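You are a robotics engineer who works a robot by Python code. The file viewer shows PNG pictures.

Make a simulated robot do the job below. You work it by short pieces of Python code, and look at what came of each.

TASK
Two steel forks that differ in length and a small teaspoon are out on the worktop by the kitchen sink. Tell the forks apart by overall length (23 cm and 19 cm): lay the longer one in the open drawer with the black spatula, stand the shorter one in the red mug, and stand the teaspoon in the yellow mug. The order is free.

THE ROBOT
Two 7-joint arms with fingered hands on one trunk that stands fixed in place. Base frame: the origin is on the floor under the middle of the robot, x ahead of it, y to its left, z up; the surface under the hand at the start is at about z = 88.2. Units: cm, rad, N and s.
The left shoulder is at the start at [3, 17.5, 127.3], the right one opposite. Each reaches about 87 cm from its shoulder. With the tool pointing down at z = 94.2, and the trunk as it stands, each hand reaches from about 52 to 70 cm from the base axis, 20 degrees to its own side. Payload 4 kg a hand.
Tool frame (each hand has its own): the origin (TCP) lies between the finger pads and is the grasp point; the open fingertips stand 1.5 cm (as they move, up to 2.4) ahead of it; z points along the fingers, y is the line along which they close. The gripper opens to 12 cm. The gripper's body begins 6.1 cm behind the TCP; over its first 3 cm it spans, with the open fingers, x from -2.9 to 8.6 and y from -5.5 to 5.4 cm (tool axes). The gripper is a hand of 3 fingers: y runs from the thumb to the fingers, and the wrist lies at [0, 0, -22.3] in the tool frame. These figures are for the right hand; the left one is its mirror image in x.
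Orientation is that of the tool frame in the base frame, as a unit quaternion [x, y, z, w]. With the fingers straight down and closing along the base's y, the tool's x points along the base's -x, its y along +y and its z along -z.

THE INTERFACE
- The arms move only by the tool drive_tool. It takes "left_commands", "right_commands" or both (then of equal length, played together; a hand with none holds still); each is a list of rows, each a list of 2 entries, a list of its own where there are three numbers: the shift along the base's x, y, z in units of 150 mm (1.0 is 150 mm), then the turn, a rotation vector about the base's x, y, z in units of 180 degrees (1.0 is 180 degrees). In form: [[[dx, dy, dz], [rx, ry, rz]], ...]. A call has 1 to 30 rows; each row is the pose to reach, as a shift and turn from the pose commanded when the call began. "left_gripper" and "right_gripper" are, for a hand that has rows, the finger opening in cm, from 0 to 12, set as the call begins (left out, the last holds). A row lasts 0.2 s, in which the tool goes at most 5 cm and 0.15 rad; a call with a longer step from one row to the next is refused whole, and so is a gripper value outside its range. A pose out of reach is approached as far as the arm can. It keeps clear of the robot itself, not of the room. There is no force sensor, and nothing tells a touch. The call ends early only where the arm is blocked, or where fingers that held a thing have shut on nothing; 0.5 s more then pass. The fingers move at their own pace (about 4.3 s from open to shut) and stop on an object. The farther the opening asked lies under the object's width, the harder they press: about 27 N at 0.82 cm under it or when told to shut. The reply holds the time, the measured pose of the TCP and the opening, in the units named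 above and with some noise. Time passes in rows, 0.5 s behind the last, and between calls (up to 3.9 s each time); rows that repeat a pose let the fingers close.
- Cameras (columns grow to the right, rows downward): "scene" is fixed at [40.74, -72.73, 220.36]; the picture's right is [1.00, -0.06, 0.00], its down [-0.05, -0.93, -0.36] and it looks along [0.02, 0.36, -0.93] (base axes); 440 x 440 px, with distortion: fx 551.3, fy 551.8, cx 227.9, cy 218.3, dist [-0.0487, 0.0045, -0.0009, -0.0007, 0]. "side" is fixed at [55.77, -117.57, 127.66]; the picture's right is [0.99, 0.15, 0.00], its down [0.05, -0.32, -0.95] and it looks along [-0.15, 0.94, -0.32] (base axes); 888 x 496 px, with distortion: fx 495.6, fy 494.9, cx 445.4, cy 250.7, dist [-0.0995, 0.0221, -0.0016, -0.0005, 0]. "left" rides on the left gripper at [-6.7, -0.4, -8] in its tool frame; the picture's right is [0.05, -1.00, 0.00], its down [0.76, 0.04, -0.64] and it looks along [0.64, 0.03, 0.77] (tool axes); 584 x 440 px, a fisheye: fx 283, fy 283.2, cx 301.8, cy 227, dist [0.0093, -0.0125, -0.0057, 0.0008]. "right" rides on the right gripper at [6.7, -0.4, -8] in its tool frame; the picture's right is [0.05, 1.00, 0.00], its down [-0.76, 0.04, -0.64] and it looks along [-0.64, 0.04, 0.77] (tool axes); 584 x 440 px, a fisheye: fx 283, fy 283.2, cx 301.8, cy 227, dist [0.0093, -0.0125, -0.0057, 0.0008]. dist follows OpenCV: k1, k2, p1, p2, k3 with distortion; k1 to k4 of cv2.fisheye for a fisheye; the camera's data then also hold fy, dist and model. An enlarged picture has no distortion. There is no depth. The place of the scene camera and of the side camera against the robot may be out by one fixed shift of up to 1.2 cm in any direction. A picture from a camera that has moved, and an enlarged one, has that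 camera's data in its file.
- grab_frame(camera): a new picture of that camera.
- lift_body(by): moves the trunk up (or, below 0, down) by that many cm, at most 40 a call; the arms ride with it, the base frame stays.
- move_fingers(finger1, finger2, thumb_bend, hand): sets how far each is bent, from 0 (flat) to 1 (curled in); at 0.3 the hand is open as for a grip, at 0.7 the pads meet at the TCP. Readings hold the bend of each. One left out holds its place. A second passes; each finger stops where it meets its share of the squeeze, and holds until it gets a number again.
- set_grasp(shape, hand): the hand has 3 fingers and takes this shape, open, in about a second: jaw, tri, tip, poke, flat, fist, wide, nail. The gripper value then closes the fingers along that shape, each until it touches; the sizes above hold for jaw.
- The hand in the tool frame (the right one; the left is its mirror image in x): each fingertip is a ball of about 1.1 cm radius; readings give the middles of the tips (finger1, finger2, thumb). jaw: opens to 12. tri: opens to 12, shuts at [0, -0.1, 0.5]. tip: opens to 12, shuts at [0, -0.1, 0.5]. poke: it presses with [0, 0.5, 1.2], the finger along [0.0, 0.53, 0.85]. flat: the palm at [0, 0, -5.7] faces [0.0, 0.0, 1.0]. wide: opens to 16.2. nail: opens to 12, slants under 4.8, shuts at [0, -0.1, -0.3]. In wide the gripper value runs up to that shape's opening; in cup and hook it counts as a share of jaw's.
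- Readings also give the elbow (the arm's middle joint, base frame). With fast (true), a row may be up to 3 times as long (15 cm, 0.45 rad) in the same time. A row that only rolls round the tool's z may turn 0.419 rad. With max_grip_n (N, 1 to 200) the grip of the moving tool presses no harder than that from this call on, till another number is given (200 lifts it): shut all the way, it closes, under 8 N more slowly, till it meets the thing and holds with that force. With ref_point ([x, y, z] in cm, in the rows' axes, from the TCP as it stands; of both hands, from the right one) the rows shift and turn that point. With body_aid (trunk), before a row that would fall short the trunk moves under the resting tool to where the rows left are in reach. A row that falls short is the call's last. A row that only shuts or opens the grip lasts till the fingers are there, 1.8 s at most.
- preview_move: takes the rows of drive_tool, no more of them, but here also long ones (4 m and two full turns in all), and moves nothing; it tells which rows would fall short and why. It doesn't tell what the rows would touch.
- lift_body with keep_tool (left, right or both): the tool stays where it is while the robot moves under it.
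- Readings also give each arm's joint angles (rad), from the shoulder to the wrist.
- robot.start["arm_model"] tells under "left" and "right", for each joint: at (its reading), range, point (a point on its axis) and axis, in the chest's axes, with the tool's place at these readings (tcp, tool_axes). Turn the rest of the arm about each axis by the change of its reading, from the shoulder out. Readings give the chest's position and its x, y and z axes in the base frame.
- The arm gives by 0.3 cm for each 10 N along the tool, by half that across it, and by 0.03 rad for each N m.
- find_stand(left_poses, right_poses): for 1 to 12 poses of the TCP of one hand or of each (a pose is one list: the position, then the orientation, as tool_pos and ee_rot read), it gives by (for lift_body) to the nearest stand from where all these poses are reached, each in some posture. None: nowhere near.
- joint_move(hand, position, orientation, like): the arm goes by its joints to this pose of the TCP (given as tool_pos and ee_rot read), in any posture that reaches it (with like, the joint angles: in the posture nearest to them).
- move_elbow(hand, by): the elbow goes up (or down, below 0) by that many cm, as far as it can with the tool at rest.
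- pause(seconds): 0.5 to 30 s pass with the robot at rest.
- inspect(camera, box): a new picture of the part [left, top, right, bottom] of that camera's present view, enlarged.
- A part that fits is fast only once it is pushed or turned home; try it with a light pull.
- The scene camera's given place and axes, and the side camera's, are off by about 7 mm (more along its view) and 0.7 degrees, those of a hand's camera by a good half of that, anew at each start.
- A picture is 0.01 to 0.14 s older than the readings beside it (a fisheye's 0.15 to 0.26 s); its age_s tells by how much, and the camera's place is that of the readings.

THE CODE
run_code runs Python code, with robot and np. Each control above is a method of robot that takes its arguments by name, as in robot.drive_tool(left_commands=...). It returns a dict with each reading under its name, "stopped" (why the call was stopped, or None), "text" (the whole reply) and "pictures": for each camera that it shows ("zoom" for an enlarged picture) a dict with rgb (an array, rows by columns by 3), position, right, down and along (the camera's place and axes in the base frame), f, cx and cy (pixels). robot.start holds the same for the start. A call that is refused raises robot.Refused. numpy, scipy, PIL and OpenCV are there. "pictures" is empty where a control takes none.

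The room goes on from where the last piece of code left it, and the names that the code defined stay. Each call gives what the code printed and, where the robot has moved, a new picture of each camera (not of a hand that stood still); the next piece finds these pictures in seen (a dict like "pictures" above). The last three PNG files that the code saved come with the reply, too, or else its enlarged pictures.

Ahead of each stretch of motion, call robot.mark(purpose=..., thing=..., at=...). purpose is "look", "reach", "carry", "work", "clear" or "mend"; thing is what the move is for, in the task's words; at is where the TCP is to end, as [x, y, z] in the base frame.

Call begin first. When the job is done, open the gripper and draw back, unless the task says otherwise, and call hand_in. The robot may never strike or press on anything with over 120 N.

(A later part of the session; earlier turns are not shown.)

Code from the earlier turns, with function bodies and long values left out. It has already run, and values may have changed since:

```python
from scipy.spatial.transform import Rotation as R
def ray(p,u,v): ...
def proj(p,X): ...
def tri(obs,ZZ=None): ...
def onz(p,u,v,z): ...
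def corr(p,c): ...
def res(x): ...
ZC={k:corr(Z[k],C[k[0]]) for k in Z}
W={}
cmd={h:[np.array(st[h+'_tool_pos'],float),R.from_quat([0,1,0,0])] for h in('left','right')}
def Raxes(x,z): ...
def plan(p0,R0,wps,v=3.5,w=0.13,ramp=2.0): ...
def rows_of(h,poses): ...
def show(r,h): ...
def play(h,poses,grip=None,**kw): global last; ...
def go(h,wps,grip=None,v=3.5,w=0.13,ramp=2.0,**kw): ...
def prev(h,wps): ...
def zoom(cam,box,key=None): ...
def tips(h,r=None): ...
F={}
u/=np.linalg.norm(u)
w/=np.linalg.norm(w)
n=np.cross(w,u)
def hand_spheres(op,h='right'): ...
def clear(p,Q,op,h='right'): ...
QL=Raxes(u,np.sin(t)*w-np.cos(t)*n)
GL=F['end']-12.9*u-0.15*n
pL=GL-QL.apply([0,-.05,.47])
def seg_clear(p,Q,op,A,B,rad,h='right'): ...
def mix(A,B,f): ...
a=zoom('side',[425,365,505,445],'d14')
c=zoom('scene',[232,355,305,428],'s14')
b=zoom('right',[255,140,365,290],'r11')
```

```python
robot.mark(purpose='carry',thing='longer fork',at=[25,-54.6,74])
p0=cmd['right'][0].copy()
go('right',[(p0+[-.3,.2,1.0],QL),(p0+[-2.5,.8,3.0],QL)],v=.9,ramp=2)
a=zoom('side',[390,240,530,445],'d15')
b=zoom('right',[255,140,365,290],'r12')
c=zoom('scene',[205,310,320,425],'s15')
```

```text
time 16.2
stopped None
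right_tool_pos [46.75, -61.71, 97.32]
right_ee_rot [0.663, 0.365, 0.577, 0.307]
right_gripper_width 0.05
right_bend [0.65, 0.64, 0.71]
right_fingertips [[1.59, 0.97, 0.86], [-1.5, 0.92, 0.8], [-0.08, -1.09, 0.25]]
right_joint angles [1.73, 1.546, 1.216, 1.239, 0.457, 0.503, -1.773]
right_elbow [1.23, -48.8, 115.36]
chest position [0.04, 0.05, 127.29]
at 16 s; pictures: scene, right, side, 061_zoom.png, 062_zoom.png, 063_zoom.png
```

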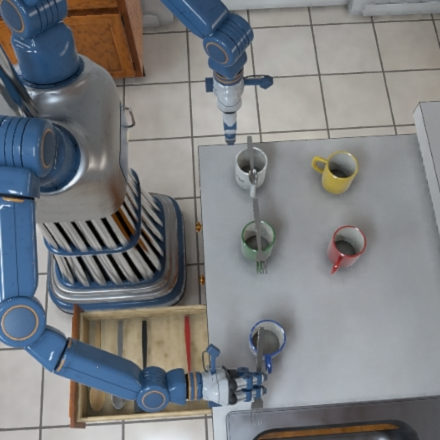

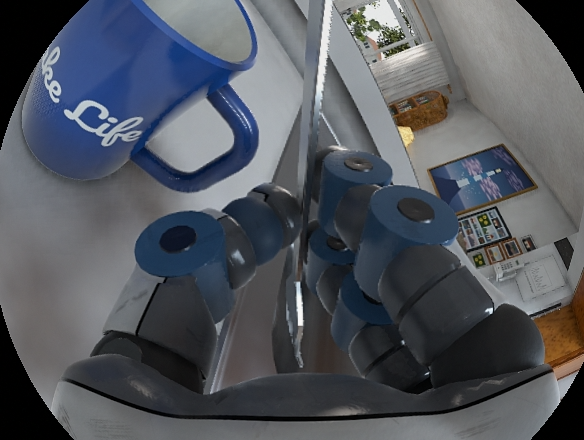

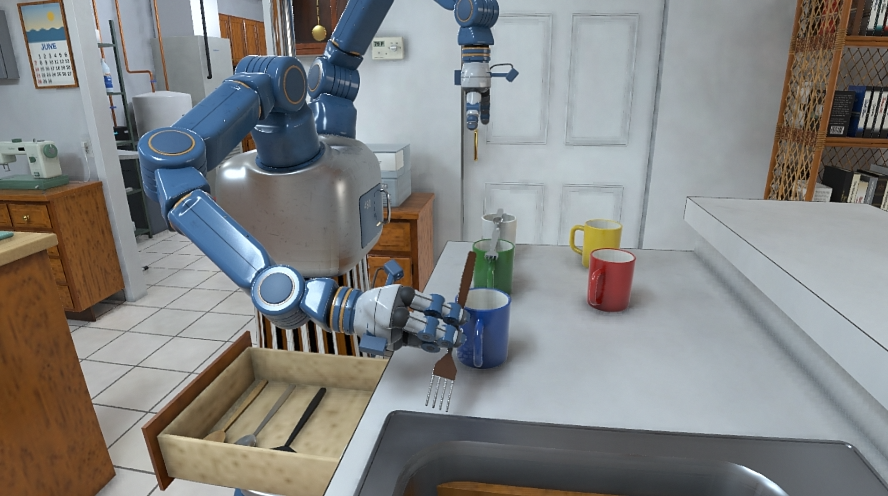

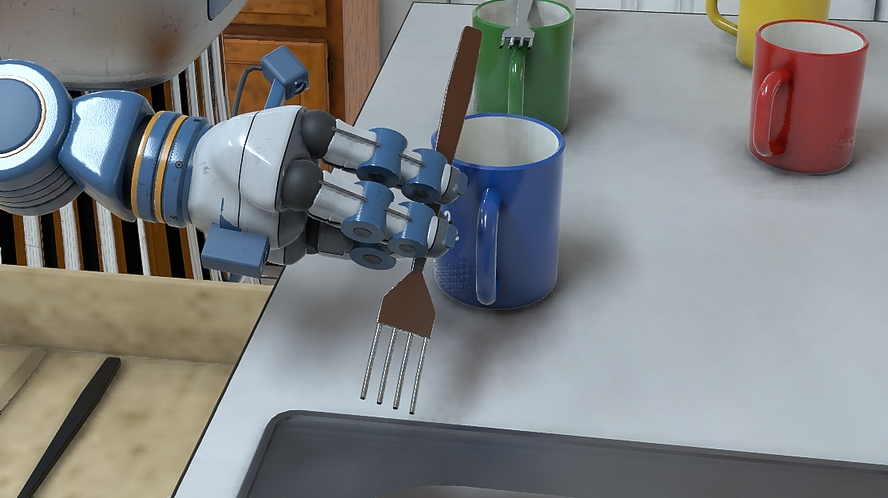

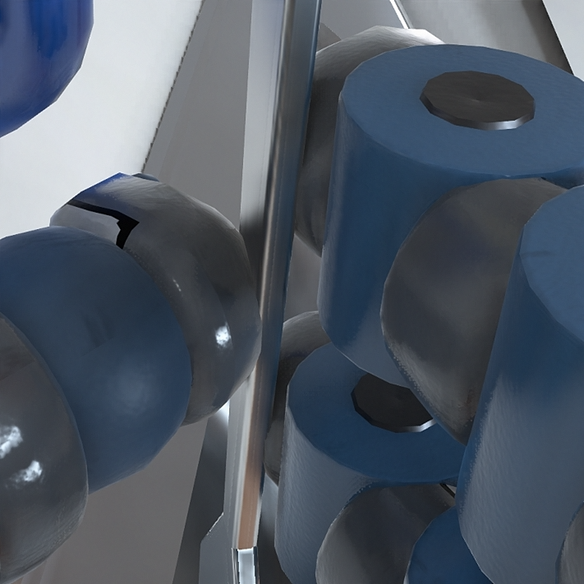

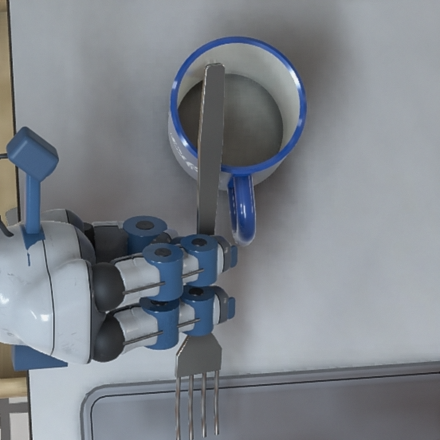

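```python
def intool(X,h):
    return cmd[h][1].inv().apply(X-np.array(last[h+'_tool_pos']))
H={}
for nme,o in {'end':dict(s15=(215,64),d15=(472,29)),'t4':dict(s15=(217,434),d15=(412,412)),'t3':dict(s15=(205,436),d15=(395,408)),'bL':dict(s15=(175,378),d15=(377,323)),'bR':dict(s15=(220,370),d15=(431,337))}.items():
    X,e=tri(o,ZC);H[nme]=intool(X,'right');print(nme,X,e,H[nme])
ax=H['end']-(H['bL']+H['bR'])/2;ax/=np.linalg.norm(ax);print(ax)
mid=H['end']-11.5*ax
def Qth(th):
    t=np.radians(th);Q=Raxes([0,1,0],[np.sin(t),0,-np.cos(t)])
    return R.align_vectors([[0,1,0]],[Q.apply(ax)])[0]*Q
QD=Qth(25);pD=np.array([25.4,-53.25,73.8])-QD.apply(mid);print(pD)
wps=[([39,-57,99],mix(QL,Qth(75),.6)),([28,pD[1],95],Qth(60)),(pD+[0,0,7],QD)]
pl=plan(*cmd['right'],wps,v=2.8,w=.12)
for p,Q in pl: print(p,clear(p,Q,0),p+Q.apply(H['end']),p+Q.apply(H['end']-23*ax))
print(robot.preview_move(right_commands=rows_of('right',pl+[(pD,QD)]))['text'])
S=hand_spheres(2.2);X=pD+QD.apply(S[:,:3]);print(np.c_[X,X[:,2]-S[:,3]][:14])
```

```text
end [ 48.39 -51.26 104.43] [0.08 0.08] [12.72  0.41  0.7 ]
t4 [ 47.65 -70.37  91.8 ] [0.02 0.02] [-10.18   0.26   1.6 ]
t3 [ 46.89 -70.44  92.01] [0.07 0.07] [-10.18   0.38   0.81]
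bL [ 45.38 -67.24  94.45] [0.02 0.02] [-6.28  0.46 -0.99]
bR [ 48.04 -66.94  93.7 ] [0.02 0.02] [-6.25  0.02  1.75]
[1.   0.01 0.02]
[ 24.93 -54.48  74.11]
[ 46.12 -61.22  97.74] {'blue_h': 2.26} [ 47.73 -50.56 104.52] [ 45.76 -70.11  92.58]
[ 44.76 -60.2   98.23] {} [ 46.29 -49.11 104.33] [ 44.46 -69.39  93.63]
[ 42.59 -58.74  98.74] {} [ 43.98 -47.09 103.7 ] [ 42.42 -68.34  95.04]
[ 40.25 -57.5   98.97] {} [ 41.46 -45.37 102.71] [ 40.24 -67.42  96.28]
[ 37.75 -56.59  98.93] {} [ 38.84 -44.2  101.66] [ 37.85 -66.7   97.01]
[ 35.22 -55.89  98.48] {} [ 36.26 -43.37 100.6 ] [ 35.38 -66.06  96.99]
[ 32.73 -55.29  97.74] {} [ 33.69 -42.68  99.28] [ 32.97 -65.52  96.67]
[ 30.33 -54.79  96.72] {} [ 31.15 -42.11  97.64] [ 30.68 -65.05  96.1 ]
[ 28.19 -54.49  95.23] {} [ 28.8  -41.76  95.36] [ 28.72 -64.76  95.16]
[ 27.21 -54.48  93.64] {} [ 27.77 -41.75  93.6 ] [ 27.77 -64.75  93.6 ]
[ 26.39 -54.48  91.57] {} [ 26.95 -41.75  91.46] [ 26.95 -64.75  91.46]
[ 25.72 -54.48  89.05] {} [ 26.26 -41.75  88.88] [ 26.26 -64.75  88.88]
[ 25.27 -54.48  86.43] {} [ 25.79 -41.75  86.2 ] [ 25.79 -64.75  86.2 ]
[ 25.01 -54.48  83.78] {} [ 25.51 -41.75  83.5 ] [ 25.51 -64.75  83.5 ]
[ 24.94 -54.48  82.  ] {} [ 25.42 -41.75  81.7 ] [ 25.42 -64.75  81.7 ]
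[ 24.93 -54.48  81.11] {} [ 25.4  -41.75  80.8 ] [ 25.4  -64.75  80.8 ]
every row is in reach
right fingertips at the last pose, as now bent (base frame): [[26.1, -52.9, 73.8], [26.1, -56.1, 73.7], [24.1, -54.5, 73.3]]
[[ 23.02 -54.5   72.89  71.74]
 [ 23.37 -54.48  71.79  71.44]
 [ 22.01 -54.52  73.42  72.12]
 [ 20.07 -55.16  74.15  72.65]
 [ 20.05 -53.96  74.17  72.67]
 [ 19.67 -54.58  76.07  74.52]
 [ 19.34 -54.61  77.58  75.98]
 [ 27.11 -55.95  74.55  73.4 ]
 [ 27.84 -55.93  73.57  73.22]
 [ 27.62 -55.95  75.23  73.83]
 [ 27.92 -55.98  77.69  76.14]
 [ 26.92 -56.01  79.43  78.13]
 [ 26.16 -56.04  80.73  79.33]
 [ 27.06 -52.95  74.59  73.44]]
at 16 s; pictures: scene, side
```

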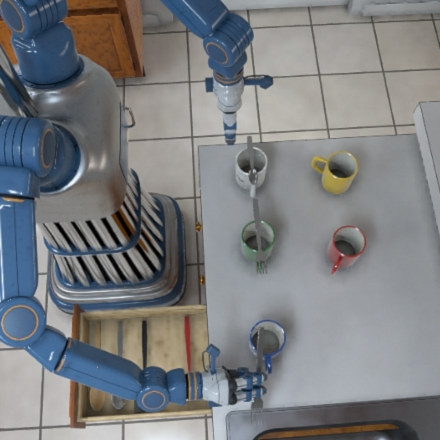

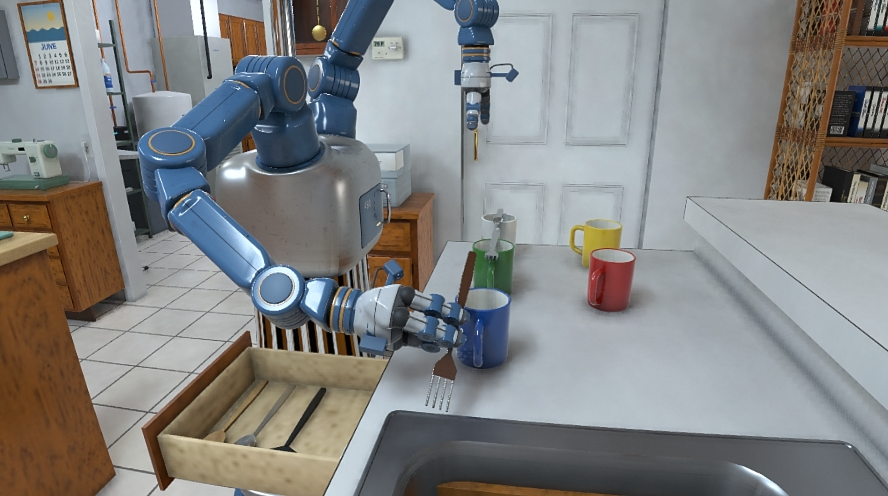

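```python
robot.mark(purpose='carry',thing='longer fork',at=(pD+[0,0,.2]).tolist())
play('right',pl)
a=zoom('side',[130,310,410,496],'d16')
c=zoom('scene',[110,290,250,440],'s16')
b=zoom('right',[255,140,365,290],'r13')
p,Q=cmd['right']
for q in (a,c): print(proj(q,p+Q.apply(H['end'])),proj(q,p+Q.apply(H['t4'])))
```

```text
time 19.9
stopped None
right_tool_pos [24.93, -54.51, 80.96]
right_ee_rot [0.687, 0.694, 0.16, 0.146]
right_gripper_width 0.01
right_bend [0.66, 0.64, 0.7]
right_fingertips [[1.64, 0.88, 0.69], [-1.42, 0.89, 0.79], [-0.08, -1.09, 0.25]]
right_joint angles [1.627, 1.07, 0.449, 1.716, 0.298, 0.035, -1.859]
right_elbow [2.71, -50.87, 129.12]
chest position [0.08, 0.15, 127.39]
[666.28 101.99] [542.08 330.61]
[172.46  64.77] [186.56 337.68]
at 20 s; pictures: scene, right, side, 068_zoom.png, 069_zoom.png, 070_zoom.png
```

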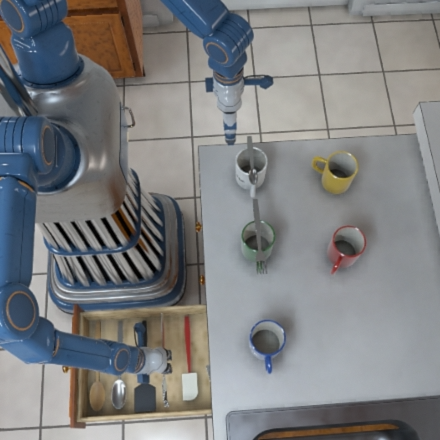

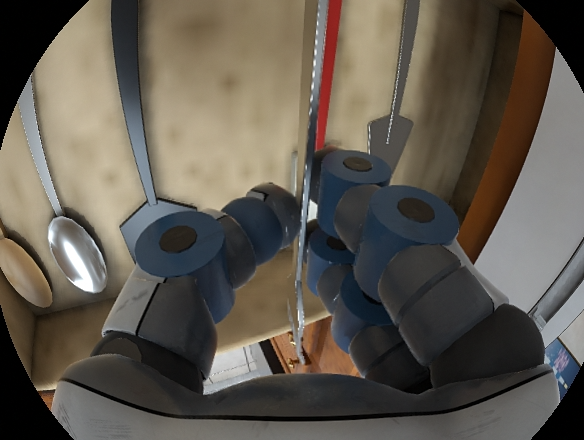

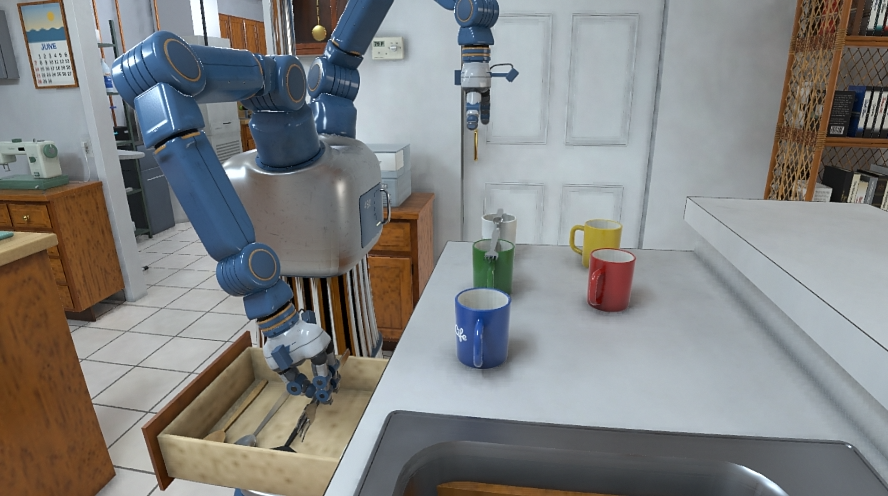

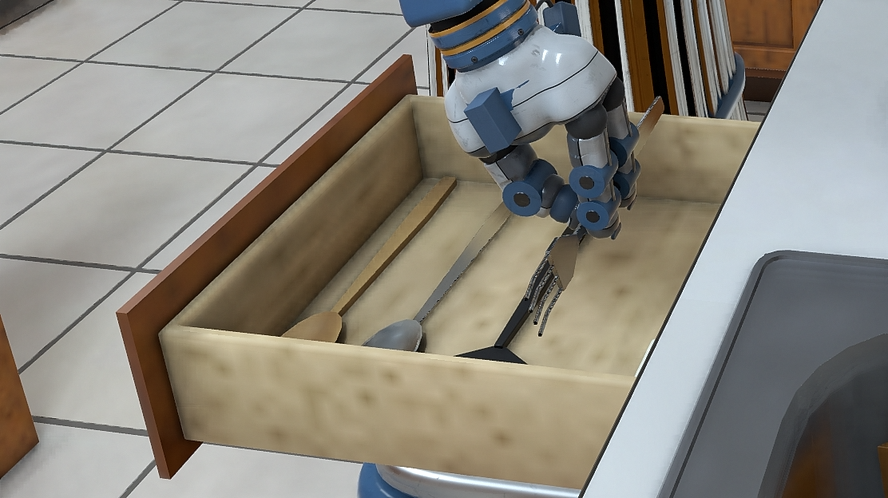

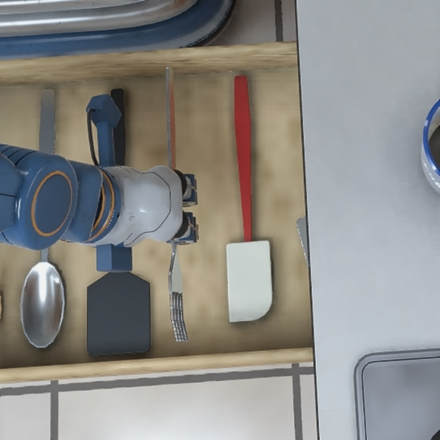

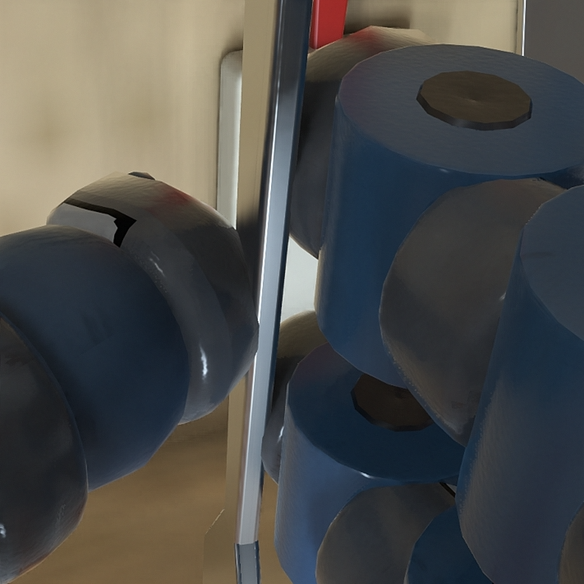

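```python
pD2=pD+[0.1,0.1,0.32]
go('right',[(pD2,QD)],v=1.6,ramp=2)
print(tips('right'))
robot.mark(purpose='clear',thing='longer fork',at=(pD2+[0,0,10]).tolist())
play('right',[tuple(cmd['right'])],grip=1.9)
a=zoom('side',[130,310,410,496],'d17')
c=zoom('scene',[110,290,250,440],'s17')
```

```text
time 21.5
stopped None
right_tool_pos [25.1, -54.47, 74.29]
right_ee_rot [0.687, 0.694, 0.16, 0.146]
right_gripper_width 0.01
right_bend [0.66, 0.64, 0.7]
right_fingertips [[1.64, 0.88, 0.69], [-1.42, 0.89, 0.79], [-0.08, -1.09, 0.25]]
right_joint angles [1.609, 1.267, 0.436, 1.525, 0.244, 0.042, -1.874]
right_elbow [3.39, -50.54, 122.55]
chest position [0.07, 0.14, 127.39]
[[ 26.17 -52.81  74.06]
 [ 26.26 -55.87  73.93]
 [ 24.22 -54.55  73.6 ]]
time 22.8
stopped None
right_tool_pos [24.99, -54.41, 74.29]
right_ee_rot [0.687, 0.694, 0.159, 0.147]
right_gripper_width 1.99
right_bend [0.64, 0.64, 0.63]
right_fingertips [[1.62, 1.9, 0.51], [-1.6, 2.01, 0.39], [-0.03, -2.17, 0.33]]
right_joint angles [1.611, 1.265, 0.436, 1.527, 0.244, 0.04, -1.874]
right_elbow [3.39, -50.54, 122.55]
chest position [0.06, 0.15, 127.39]
at 23 s; pictures: scene, right, side, 074_zoom.png, 075_zoom.png
```

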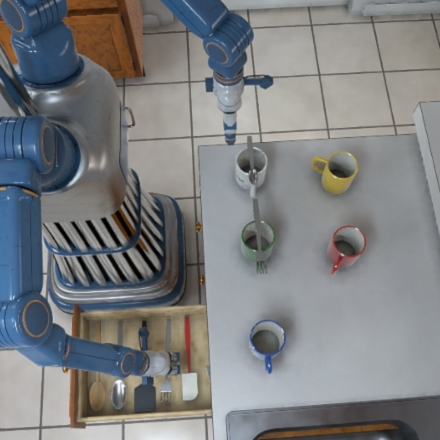

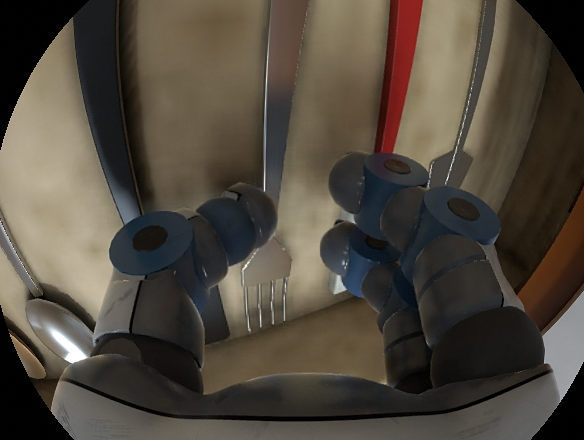

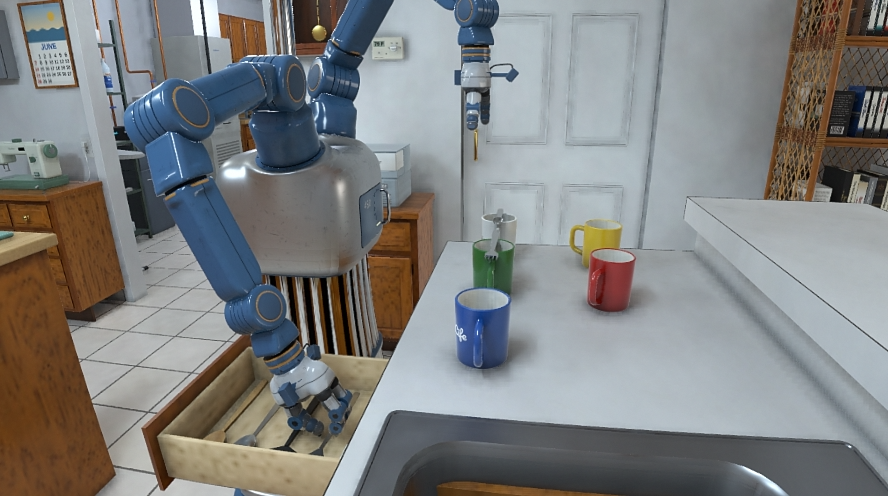

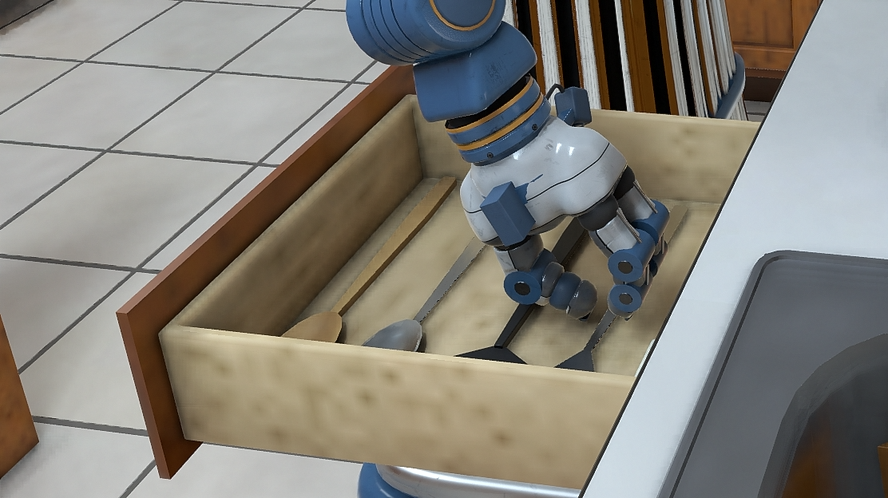

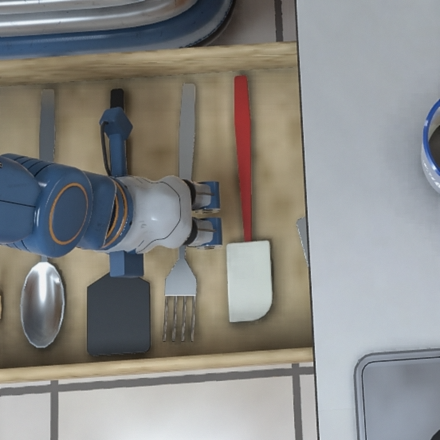

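```python
def Qs(th,h='right',yaw=0):
    t=np.radians(th);return R.from_rotvec([0,0,np.radians(yaw)])*Raxes([0,1 if h=='right' else -1,0],[np.sin(t),0,-np.cos(t)])
def pose(p,Q): return list(map(float,p))+list(map(float,Q.as_quat()))
GS=np.array([50,-22.3,98.0]);GT=np.array([49.87,-3.2,97.95])
off=np.array([0,-.08,.5])
for h,G,nm in(('right',GS,'fork'),('left',GT,'spoon'),('right',GT,'spoon')):
    for th in (60,70,80,90,100):
        Q=Qs(th,h);p=G-Q.apply(off)
        r=robot.find_stand(**{h+'_poses':[pose(p,Q),pose(p-[2.8,0,0],Q)]})
        print(h,nm,th,r['text'][:200])
```

```text
right fork 60 by: 0.0
right fork 70 by: 0.0
right fork 80 by: 0.0
right fork 90 by: 0.0
right fork 100 by: 0.0
left spoon 60 by: 0.0
left spoon 70 by: 0.0
left spoon 80 by: 0.0
left spoon 90 by: 0.0
left spoon 100 by: 0.0
right spoon 60 by: 0.0
right spoon 70 by: 0.0
right spoon 80 by: 0.0
right spoon 90 by: 0.0
right spoon 100 by: 0.0
at 23 s; pictures: scene, side
```

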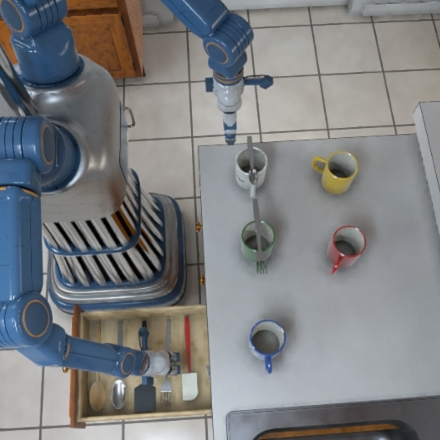

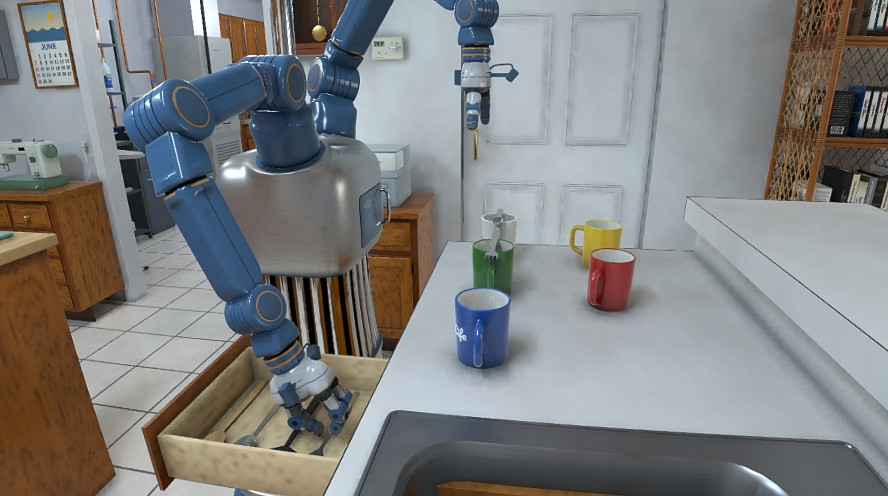

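```python
GS=np.array([49.98,-22.6,98.0]);QS=Qs(90);pS=GS-QS.apply(off)
wpsS=[(pD2+[0,0,7],QD),([28,-51,93],Qs(45)),([39,-33,100],Qs(80)),(pS-[5.5,.3,-.2],QS),(pS-[3.3,0,0],QS)]
plS=plan(*cmd['right'],wpsS,v=3.5,w=.13)
for p,Q in plS: print(p,clear(p,Q,2))
print(clear(pS,QS,2))
def Qup(tilt,yaw):
    t=np.radians(tilt);return R.from_rotvec([0,0,np.radians(yaw)])*Raxes([np.sin(t),0,np.cos(t)],[np.cos(t),0,-np.sin(t)])
QR=Qup(15,0);tipR=np.r_[W['red'][:2],89.4]+[-1.6,0,0];pR=tipR-QR.apply([-15.5,0,.5]);print(pR,clear(pR,QR,2.5))
print(robot.preview_move(right_commands=rows_of('right',plS+[(pS,QS),(pS+[0,0,4],QS),(pR+[0,0,11],QR),(pR,QR)]))['text'])
```

```text
[ 25.03 -54.38  75.54] {}
[ 25.03 -54.38  77.74] {}
[ 25.03 -54.38  81.05] {}
[ 25.26 -54.13  84.33] {}
[ 25.91 -53.43  87.49] {}
[ 26.83 -52.39  90.48] {}
[ 28.08 -50.9   93.12] {}
[ 29.63 -48.74  95.05] {}
[ 31.24 -46.27  96.54] {}
[ 32.86 -43.65  97.73] {}
[ 34.49 -40.94  98.68] {}
[ 36.12 -38.15  99.4 ] {}
[ 37.73 -35.3   99.87] {}
[ 39.3  -32.4   99.99] {}
[ 40.44 -29.32  99.67] {}
[ 41.49 -26.23  99.14] {}
[ 43.09 -23.44  98.48] {}
[ 45.08 -22.68  98.16] {'green': 2.08}
[ 46.18 -22.6   98.08] {'green': 1.61}
{'green': 0.4}
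[ 73.36 -31.29 104.5 ] {}
every row is in reach
right fingertips at the last pose, as now bent (base frame): [[74.3, -33.2, 105.9], [73.3, -33.3, 102.8], [73.7, -29.1, 104.4]]
at 23 s; pictures: scene, side
```

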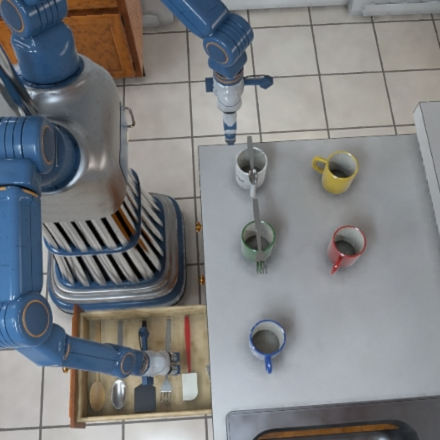

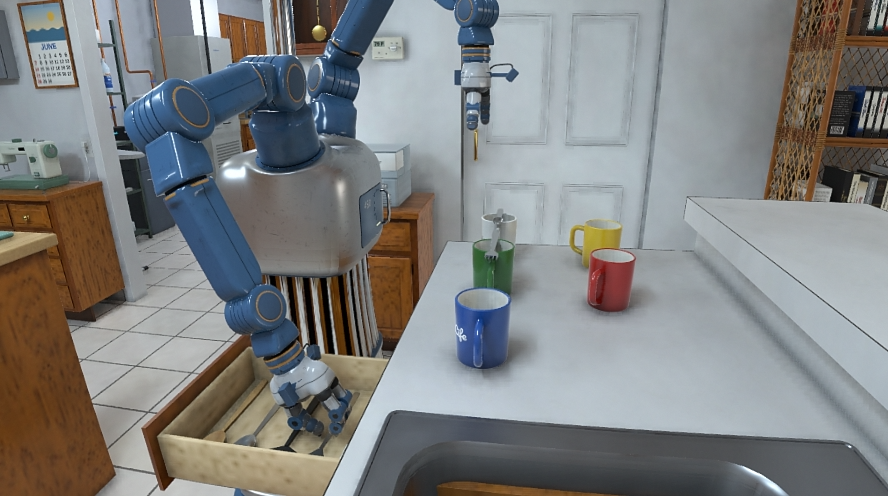

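```python
wpsS=[(pD2+[0,0,7],QD),([28.5,-51,93],Qs(45)),([41.5,-35,101],Qs(75)),(pS-[5.0,.8,-.4],QS),(pS-[3.3,0,0],QS)]
plS=plan(*cmd['right'],wpsS,v=3.5,w=.13)
print([clear(p,Q,2) for p,Q in plS])
robot.mark(purpose='reach',thing='shorter fork',at=pS.tolist())
play('right',plS)
print('want',cmd['right'][0])
a=zoom('side',[400,200,530,300],'d18');print(proj(a,tips('right')),proj(a,W['S_end']))
c=zoom('scene',[205,175,300,280],'s18');print(proj(c,tips('right')),proj(c,W['S_end']))
b=zoom('right',[180,70,420,330],'r14');print(proj(b,tips('right')),proj(b,W['S_end']),proj(b,GS))
```

```text
[{}, {}, {}, {}, {}, {}, {}, {}, {}, {}, {}, {}, {}, {}, {'green': 2.47}, {'green': 1.45}, {'green': 1.85}, {'green': 1.98}, {'green': 1.61}]
time 26.9
stopped None
right_tool_pos [46.24, -22.73, 97.94]
right_ee_rot [0.5, 0.501, 0.501, 0.498]
right_gripper_width 2.05
right_bend [0.64, 0.64, 0.63]
right_fingertips [[1.6, 1.92, 0.51], [-1.56, 2.03, 0.45], [-0.03, -2.17, 0.33]]
right_joint angles [1.88, 2.058, 0.909, 2.171, -1.075, -0.562, -1.574]
right_elbow [-2.89, -37.61, 101.31]
chest position [0.09, 0.02, 127.3]
want [ 46.18 -22.6   98.08]
[[517.87 117.2 ]
 [509.38 136.95]
 [508.02 225.51]] [600.16 141.77]
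[[177.65 122.77]
 [180.94 173.76]
 [174.8  176.02]] [230.75  99.2 ]
[[410.33 270.64]
 [388.18 400.79]
 [184.41 340.16]] [328.53 101.09] [299.91 251.5 ]
at 27 s; pictures: scene, right, side, 096_zoom.png, 097_zoom.png, 098_zoom.png
```

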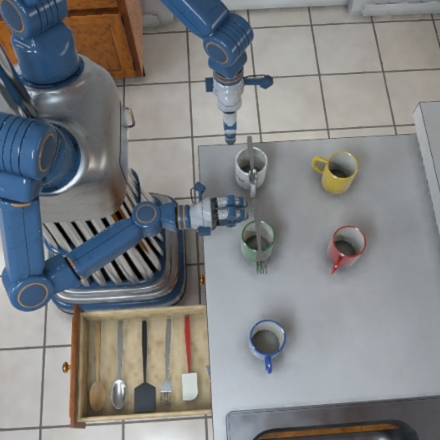

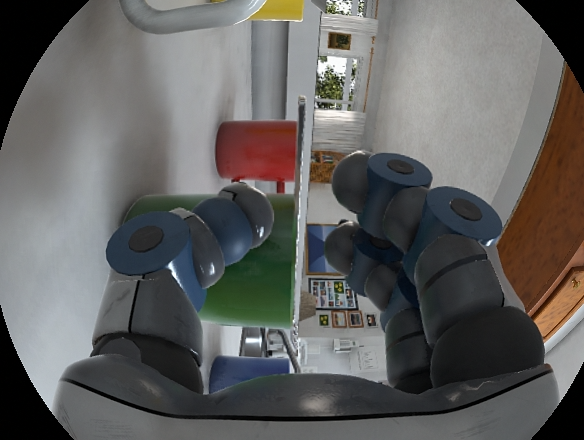

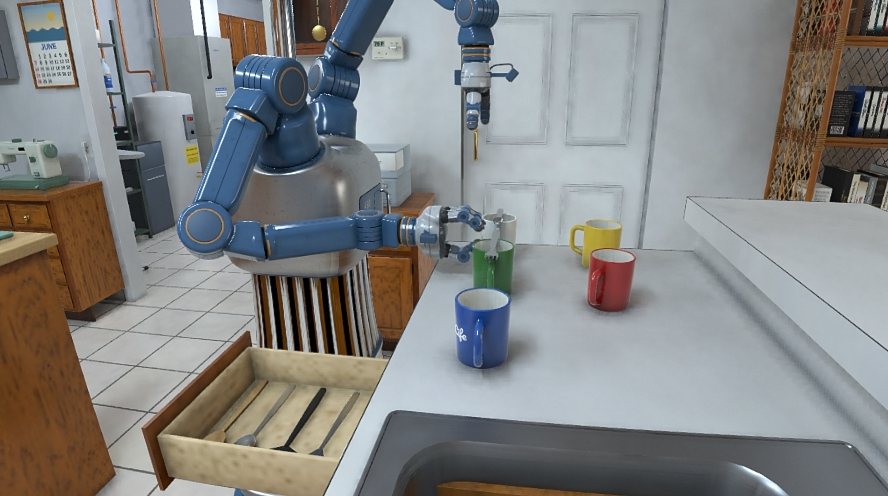

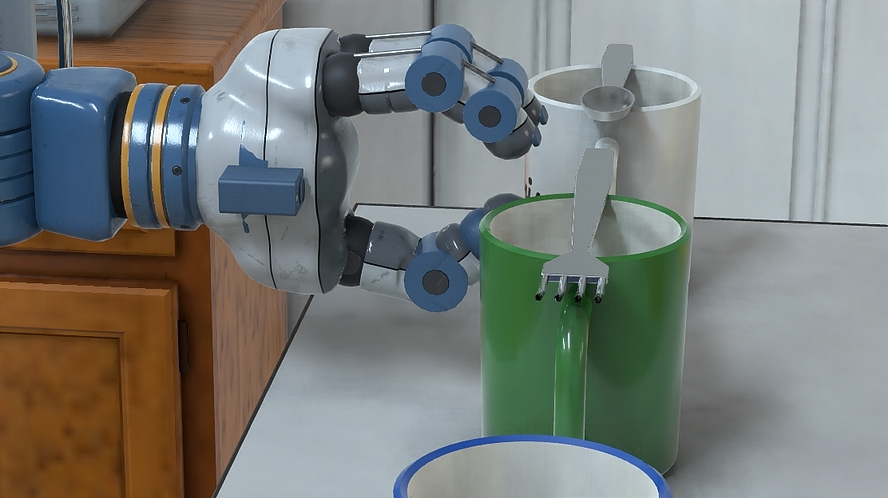

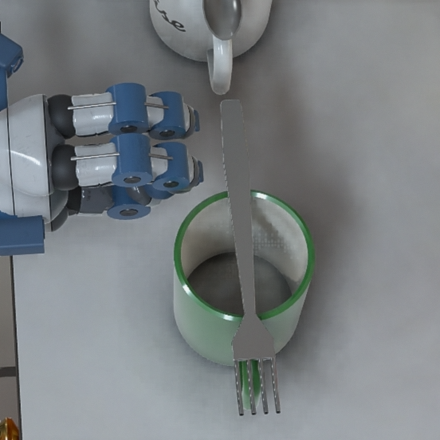

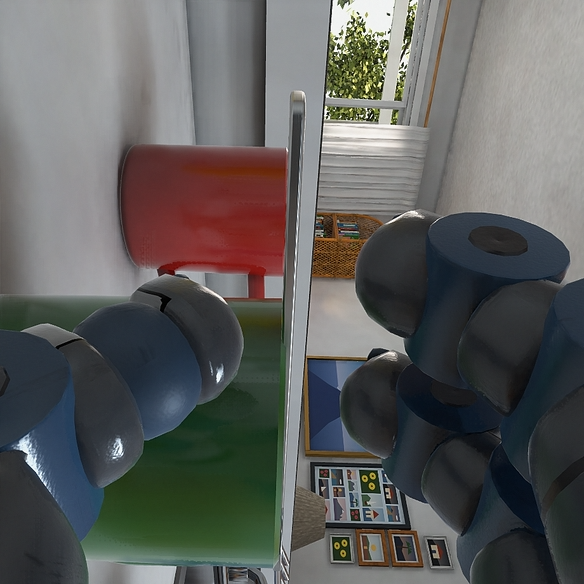

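```python
print(onz(ZC['s18'],236,150,98.1),onz(ZC['d18'],593,190,98.1),tri(dict(s18=(231,100),d18=(597,150),r14=(297,96)),ZC))
cmd['right'][0]=np.array([46.22,-22.70,97.95])
pS=np.array([49.45,-22.5,98.12])
go('right',[(pS,QS)],v=1.0,ramp=1.5)
print(tips('right'))
a=zoom('side',[440,200,530,283],'d19');print(proj(a,tips('right')))
c=zoom('scene',[215,185,295,280],'s19');print(proj(c,tips('right')))
b=zoom('right',[180,70,420,330],'r15');print(proj(b,tips('right')),proj(b,[49.98,-22.5,97.92]))
```

```text
[ 50.06 -22.3   98.1 ] [ 50.06 -24.83  98.1 ] (array([ 49.95, -19.1 ,  97.88]), array([0.1 , 0.14, 0.14]))
time 28.3
stopped None
right_tool_pos [49.46, -22.33, 98.07]
right_ee_rot [0.501, 0.501, 0.501, 0.498]
right_gripper_width 2.05
right_bend [0.64, 0.64, 0.63]
right_fingertips [[1.6, 1.92, 0.51], [-1.56, 2.03, 0.45], [-0.03, -2.17, 0.33]]
right_joint angles [1.679, 1.963, 0.929, 2.103, -1.035, -0.707, -1.473]
right_elbow [2.41, -40.88, 103.24]
chest position [0.1, 0.02, 127.3]
[[ 49.97 -20.73  99.99]
 [ 49.92 -23.89 100.09]
 [ 49.78 -22.35  95.9 ]]
[[510.6  137.94]
 [503.25 161.76]
 [498.67 268.67]]
[[223.78  77.8 ]
 [227.95 134.02]
 [219.04 136.82]]
[[419.05 254.19]
 [394.86 389.54]
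 [188.12 326.13]] [295.11 330.54]
at 28 s; pictures: scene, right, side, 101_zoom.png, 102_zoom.png, 103_zoom.png
```

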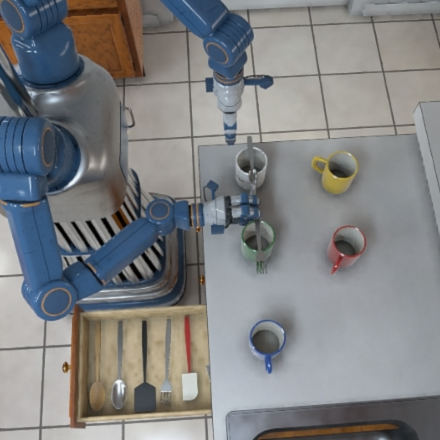

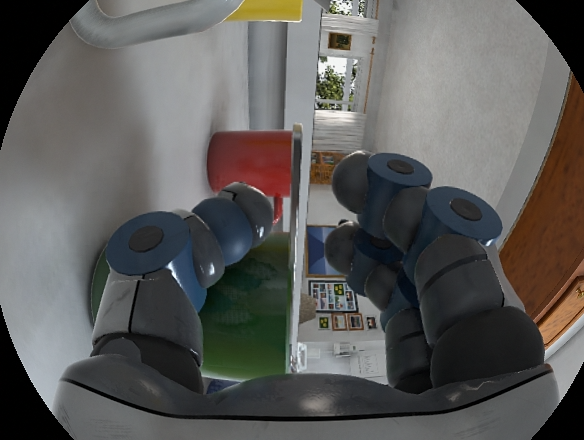

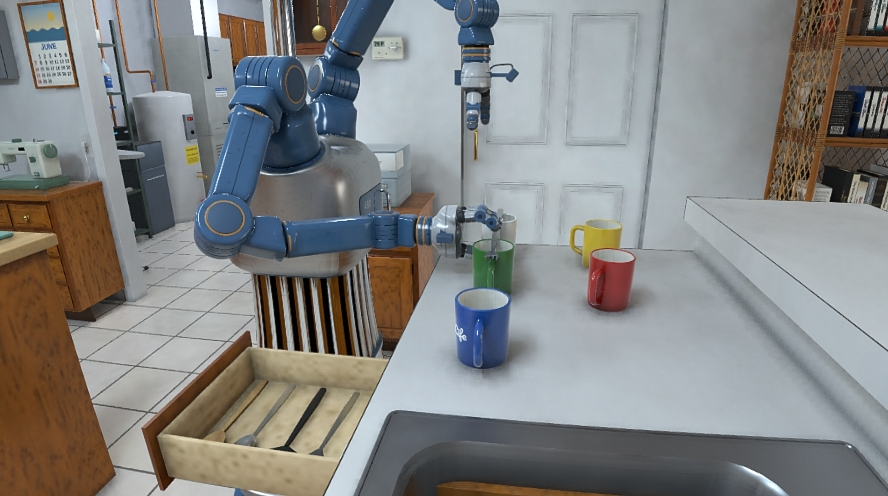

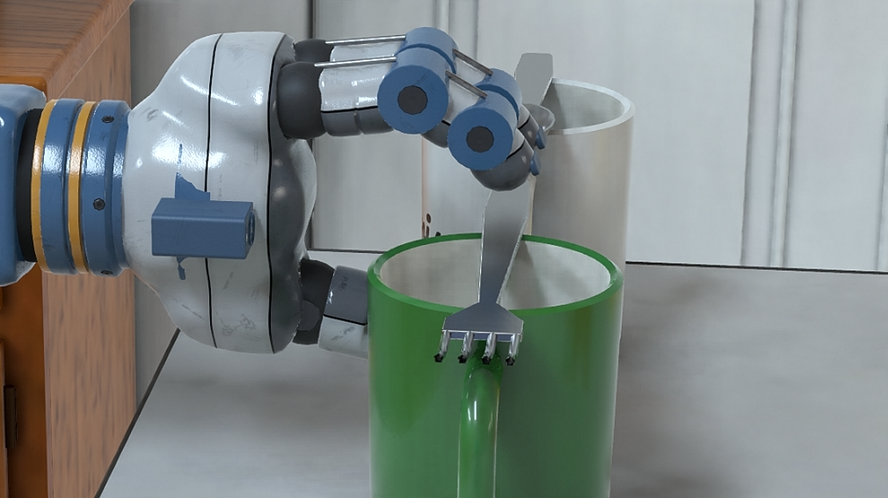

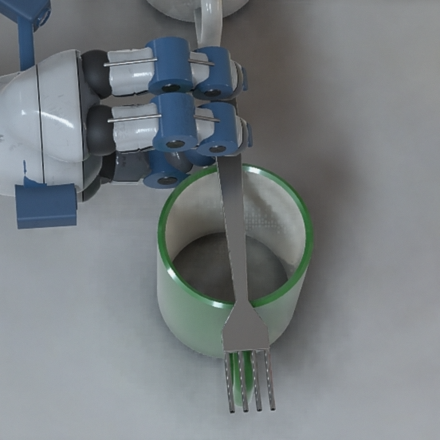

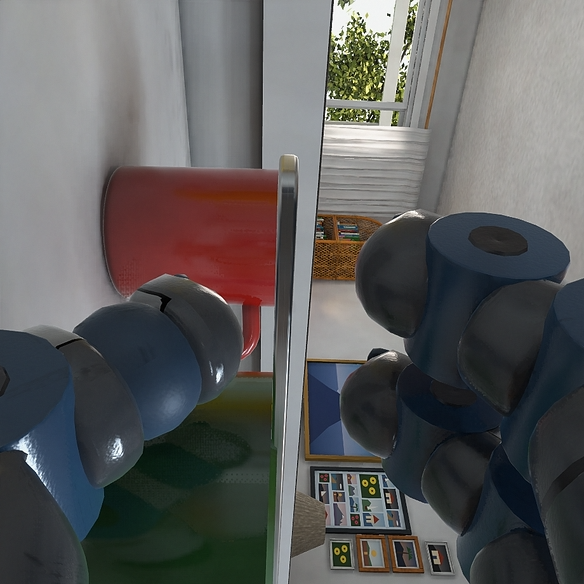

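```python
play('right',[tuple(cmd['right'])],grip=0,max_grip_n=12)
print(tips('right'))
a=zoom('side',[440,200,530,283],'d20')
c=zoom('scene',[215,185,295,280],'s20')
b=zoom('right',[180,70,420,330],'r16')
```

```text
time 29.9
stopped None
right_tool_pos [49.45, -22.32, 98.09]
right_ee_rot [0.501, 0.501, 0.501, 0.498]
right_gripper_width 0.32
right_bend [0.72, 0.72, 0.68]
right_fingertips [[1.6, 0.69, 0.67], [-1.61, 0.92, 0.71], [-0.02, -1.17, 0.2]]
right_joint angles [1.679, 1.963, 0.93, 2.103, -1.035, -0.707, -1.475]
right_elbow [2.41, -40.88, 103.24]
chest position [0.09, 0.03, 127.3]
[[ 50.12 -20.72  98.78]
 [ 50.17 -23.93  99.  ]
 [ 49.65 -22.34  96.92]]
at 30 s; pictures: scene, right, side, 106_zoom.png, 107_zoom.png, 108_zoom.png
```

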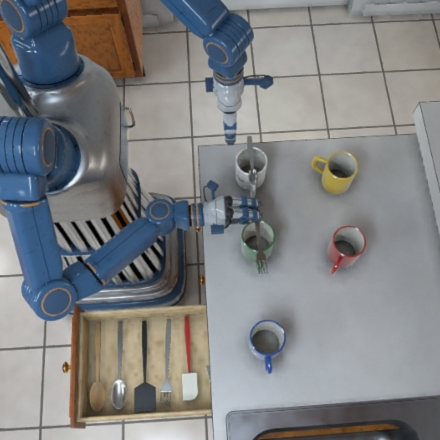

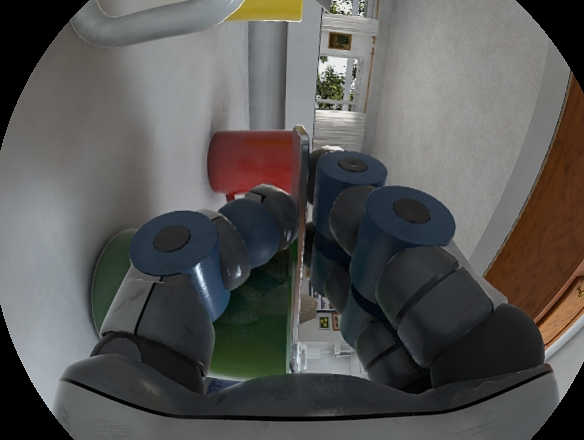

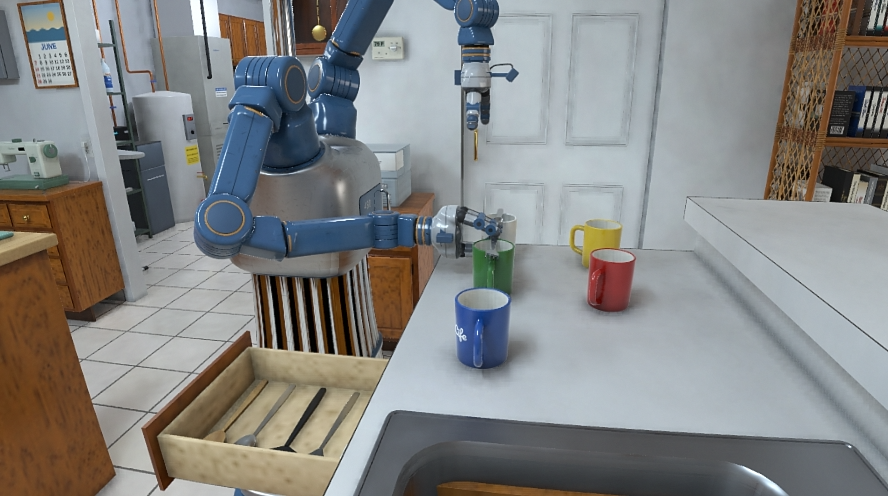

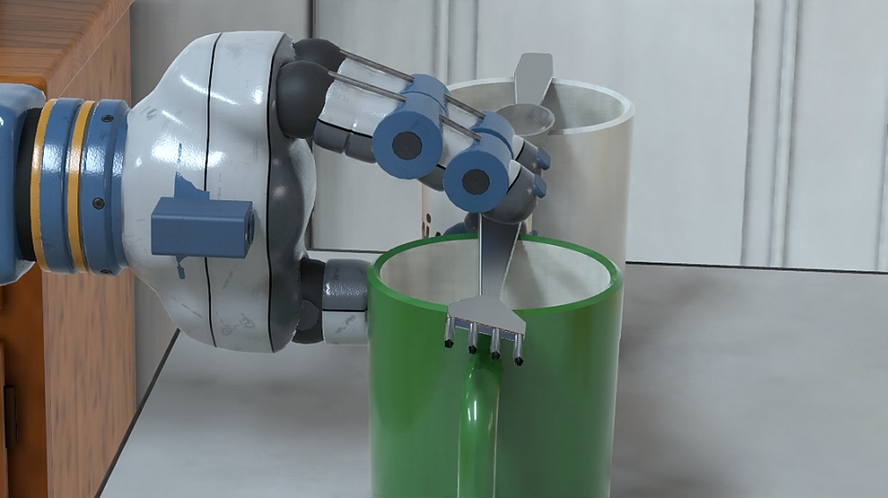

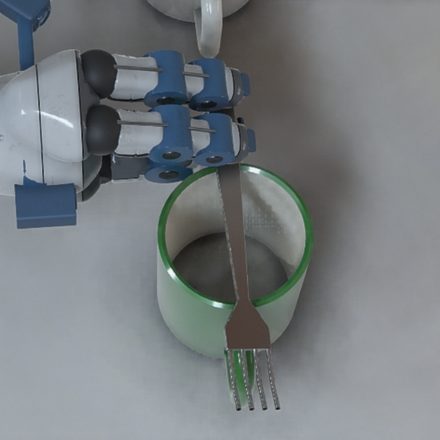

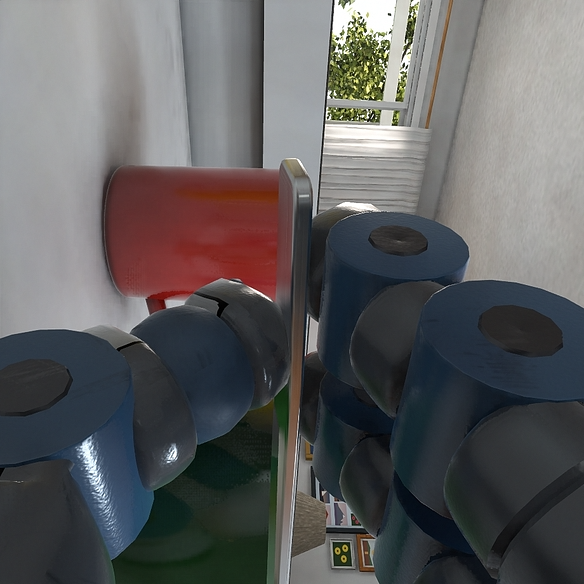

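```python
robot.mark(purpose='carry',thing='shorter fork',at=pR.tolist())
go('right',[(pS+[0.2,0,2.5],QS)],v=1.0,ramp=1.5)
a=zoom('side',[440,190,530,273],'d21')
c=zoom('scene',[215,185,295,280],'s21')
b=zoom('right',[180,70,420,330],'r17')
```

```text
time 31.3
stopped None
right_tool_pos [49.7, -22.26, 100.68]
right_ee_rot [0.501, 0.501, 0.501, 0.498]
right_gripper_width 0.21
right_bend [0.67, 0.66, 0.69]
right_fingertips [[1.54, 0.85, 0.65], [-1.57, 0.84, 0.68], [-0.02, -1.17, 0.2]]
right_joint angles [1.56, 1.801, 0.895, 2.171, -0.946, -0.876, -1.415]
right_elbow [6.1, -43.85, 107.06]
chest position [0.1, 0.02, 127.32]
at 31 s; pictures: scene, right, side, 111_zoom.png, 112_zoom.png, 113_zoom.png
```

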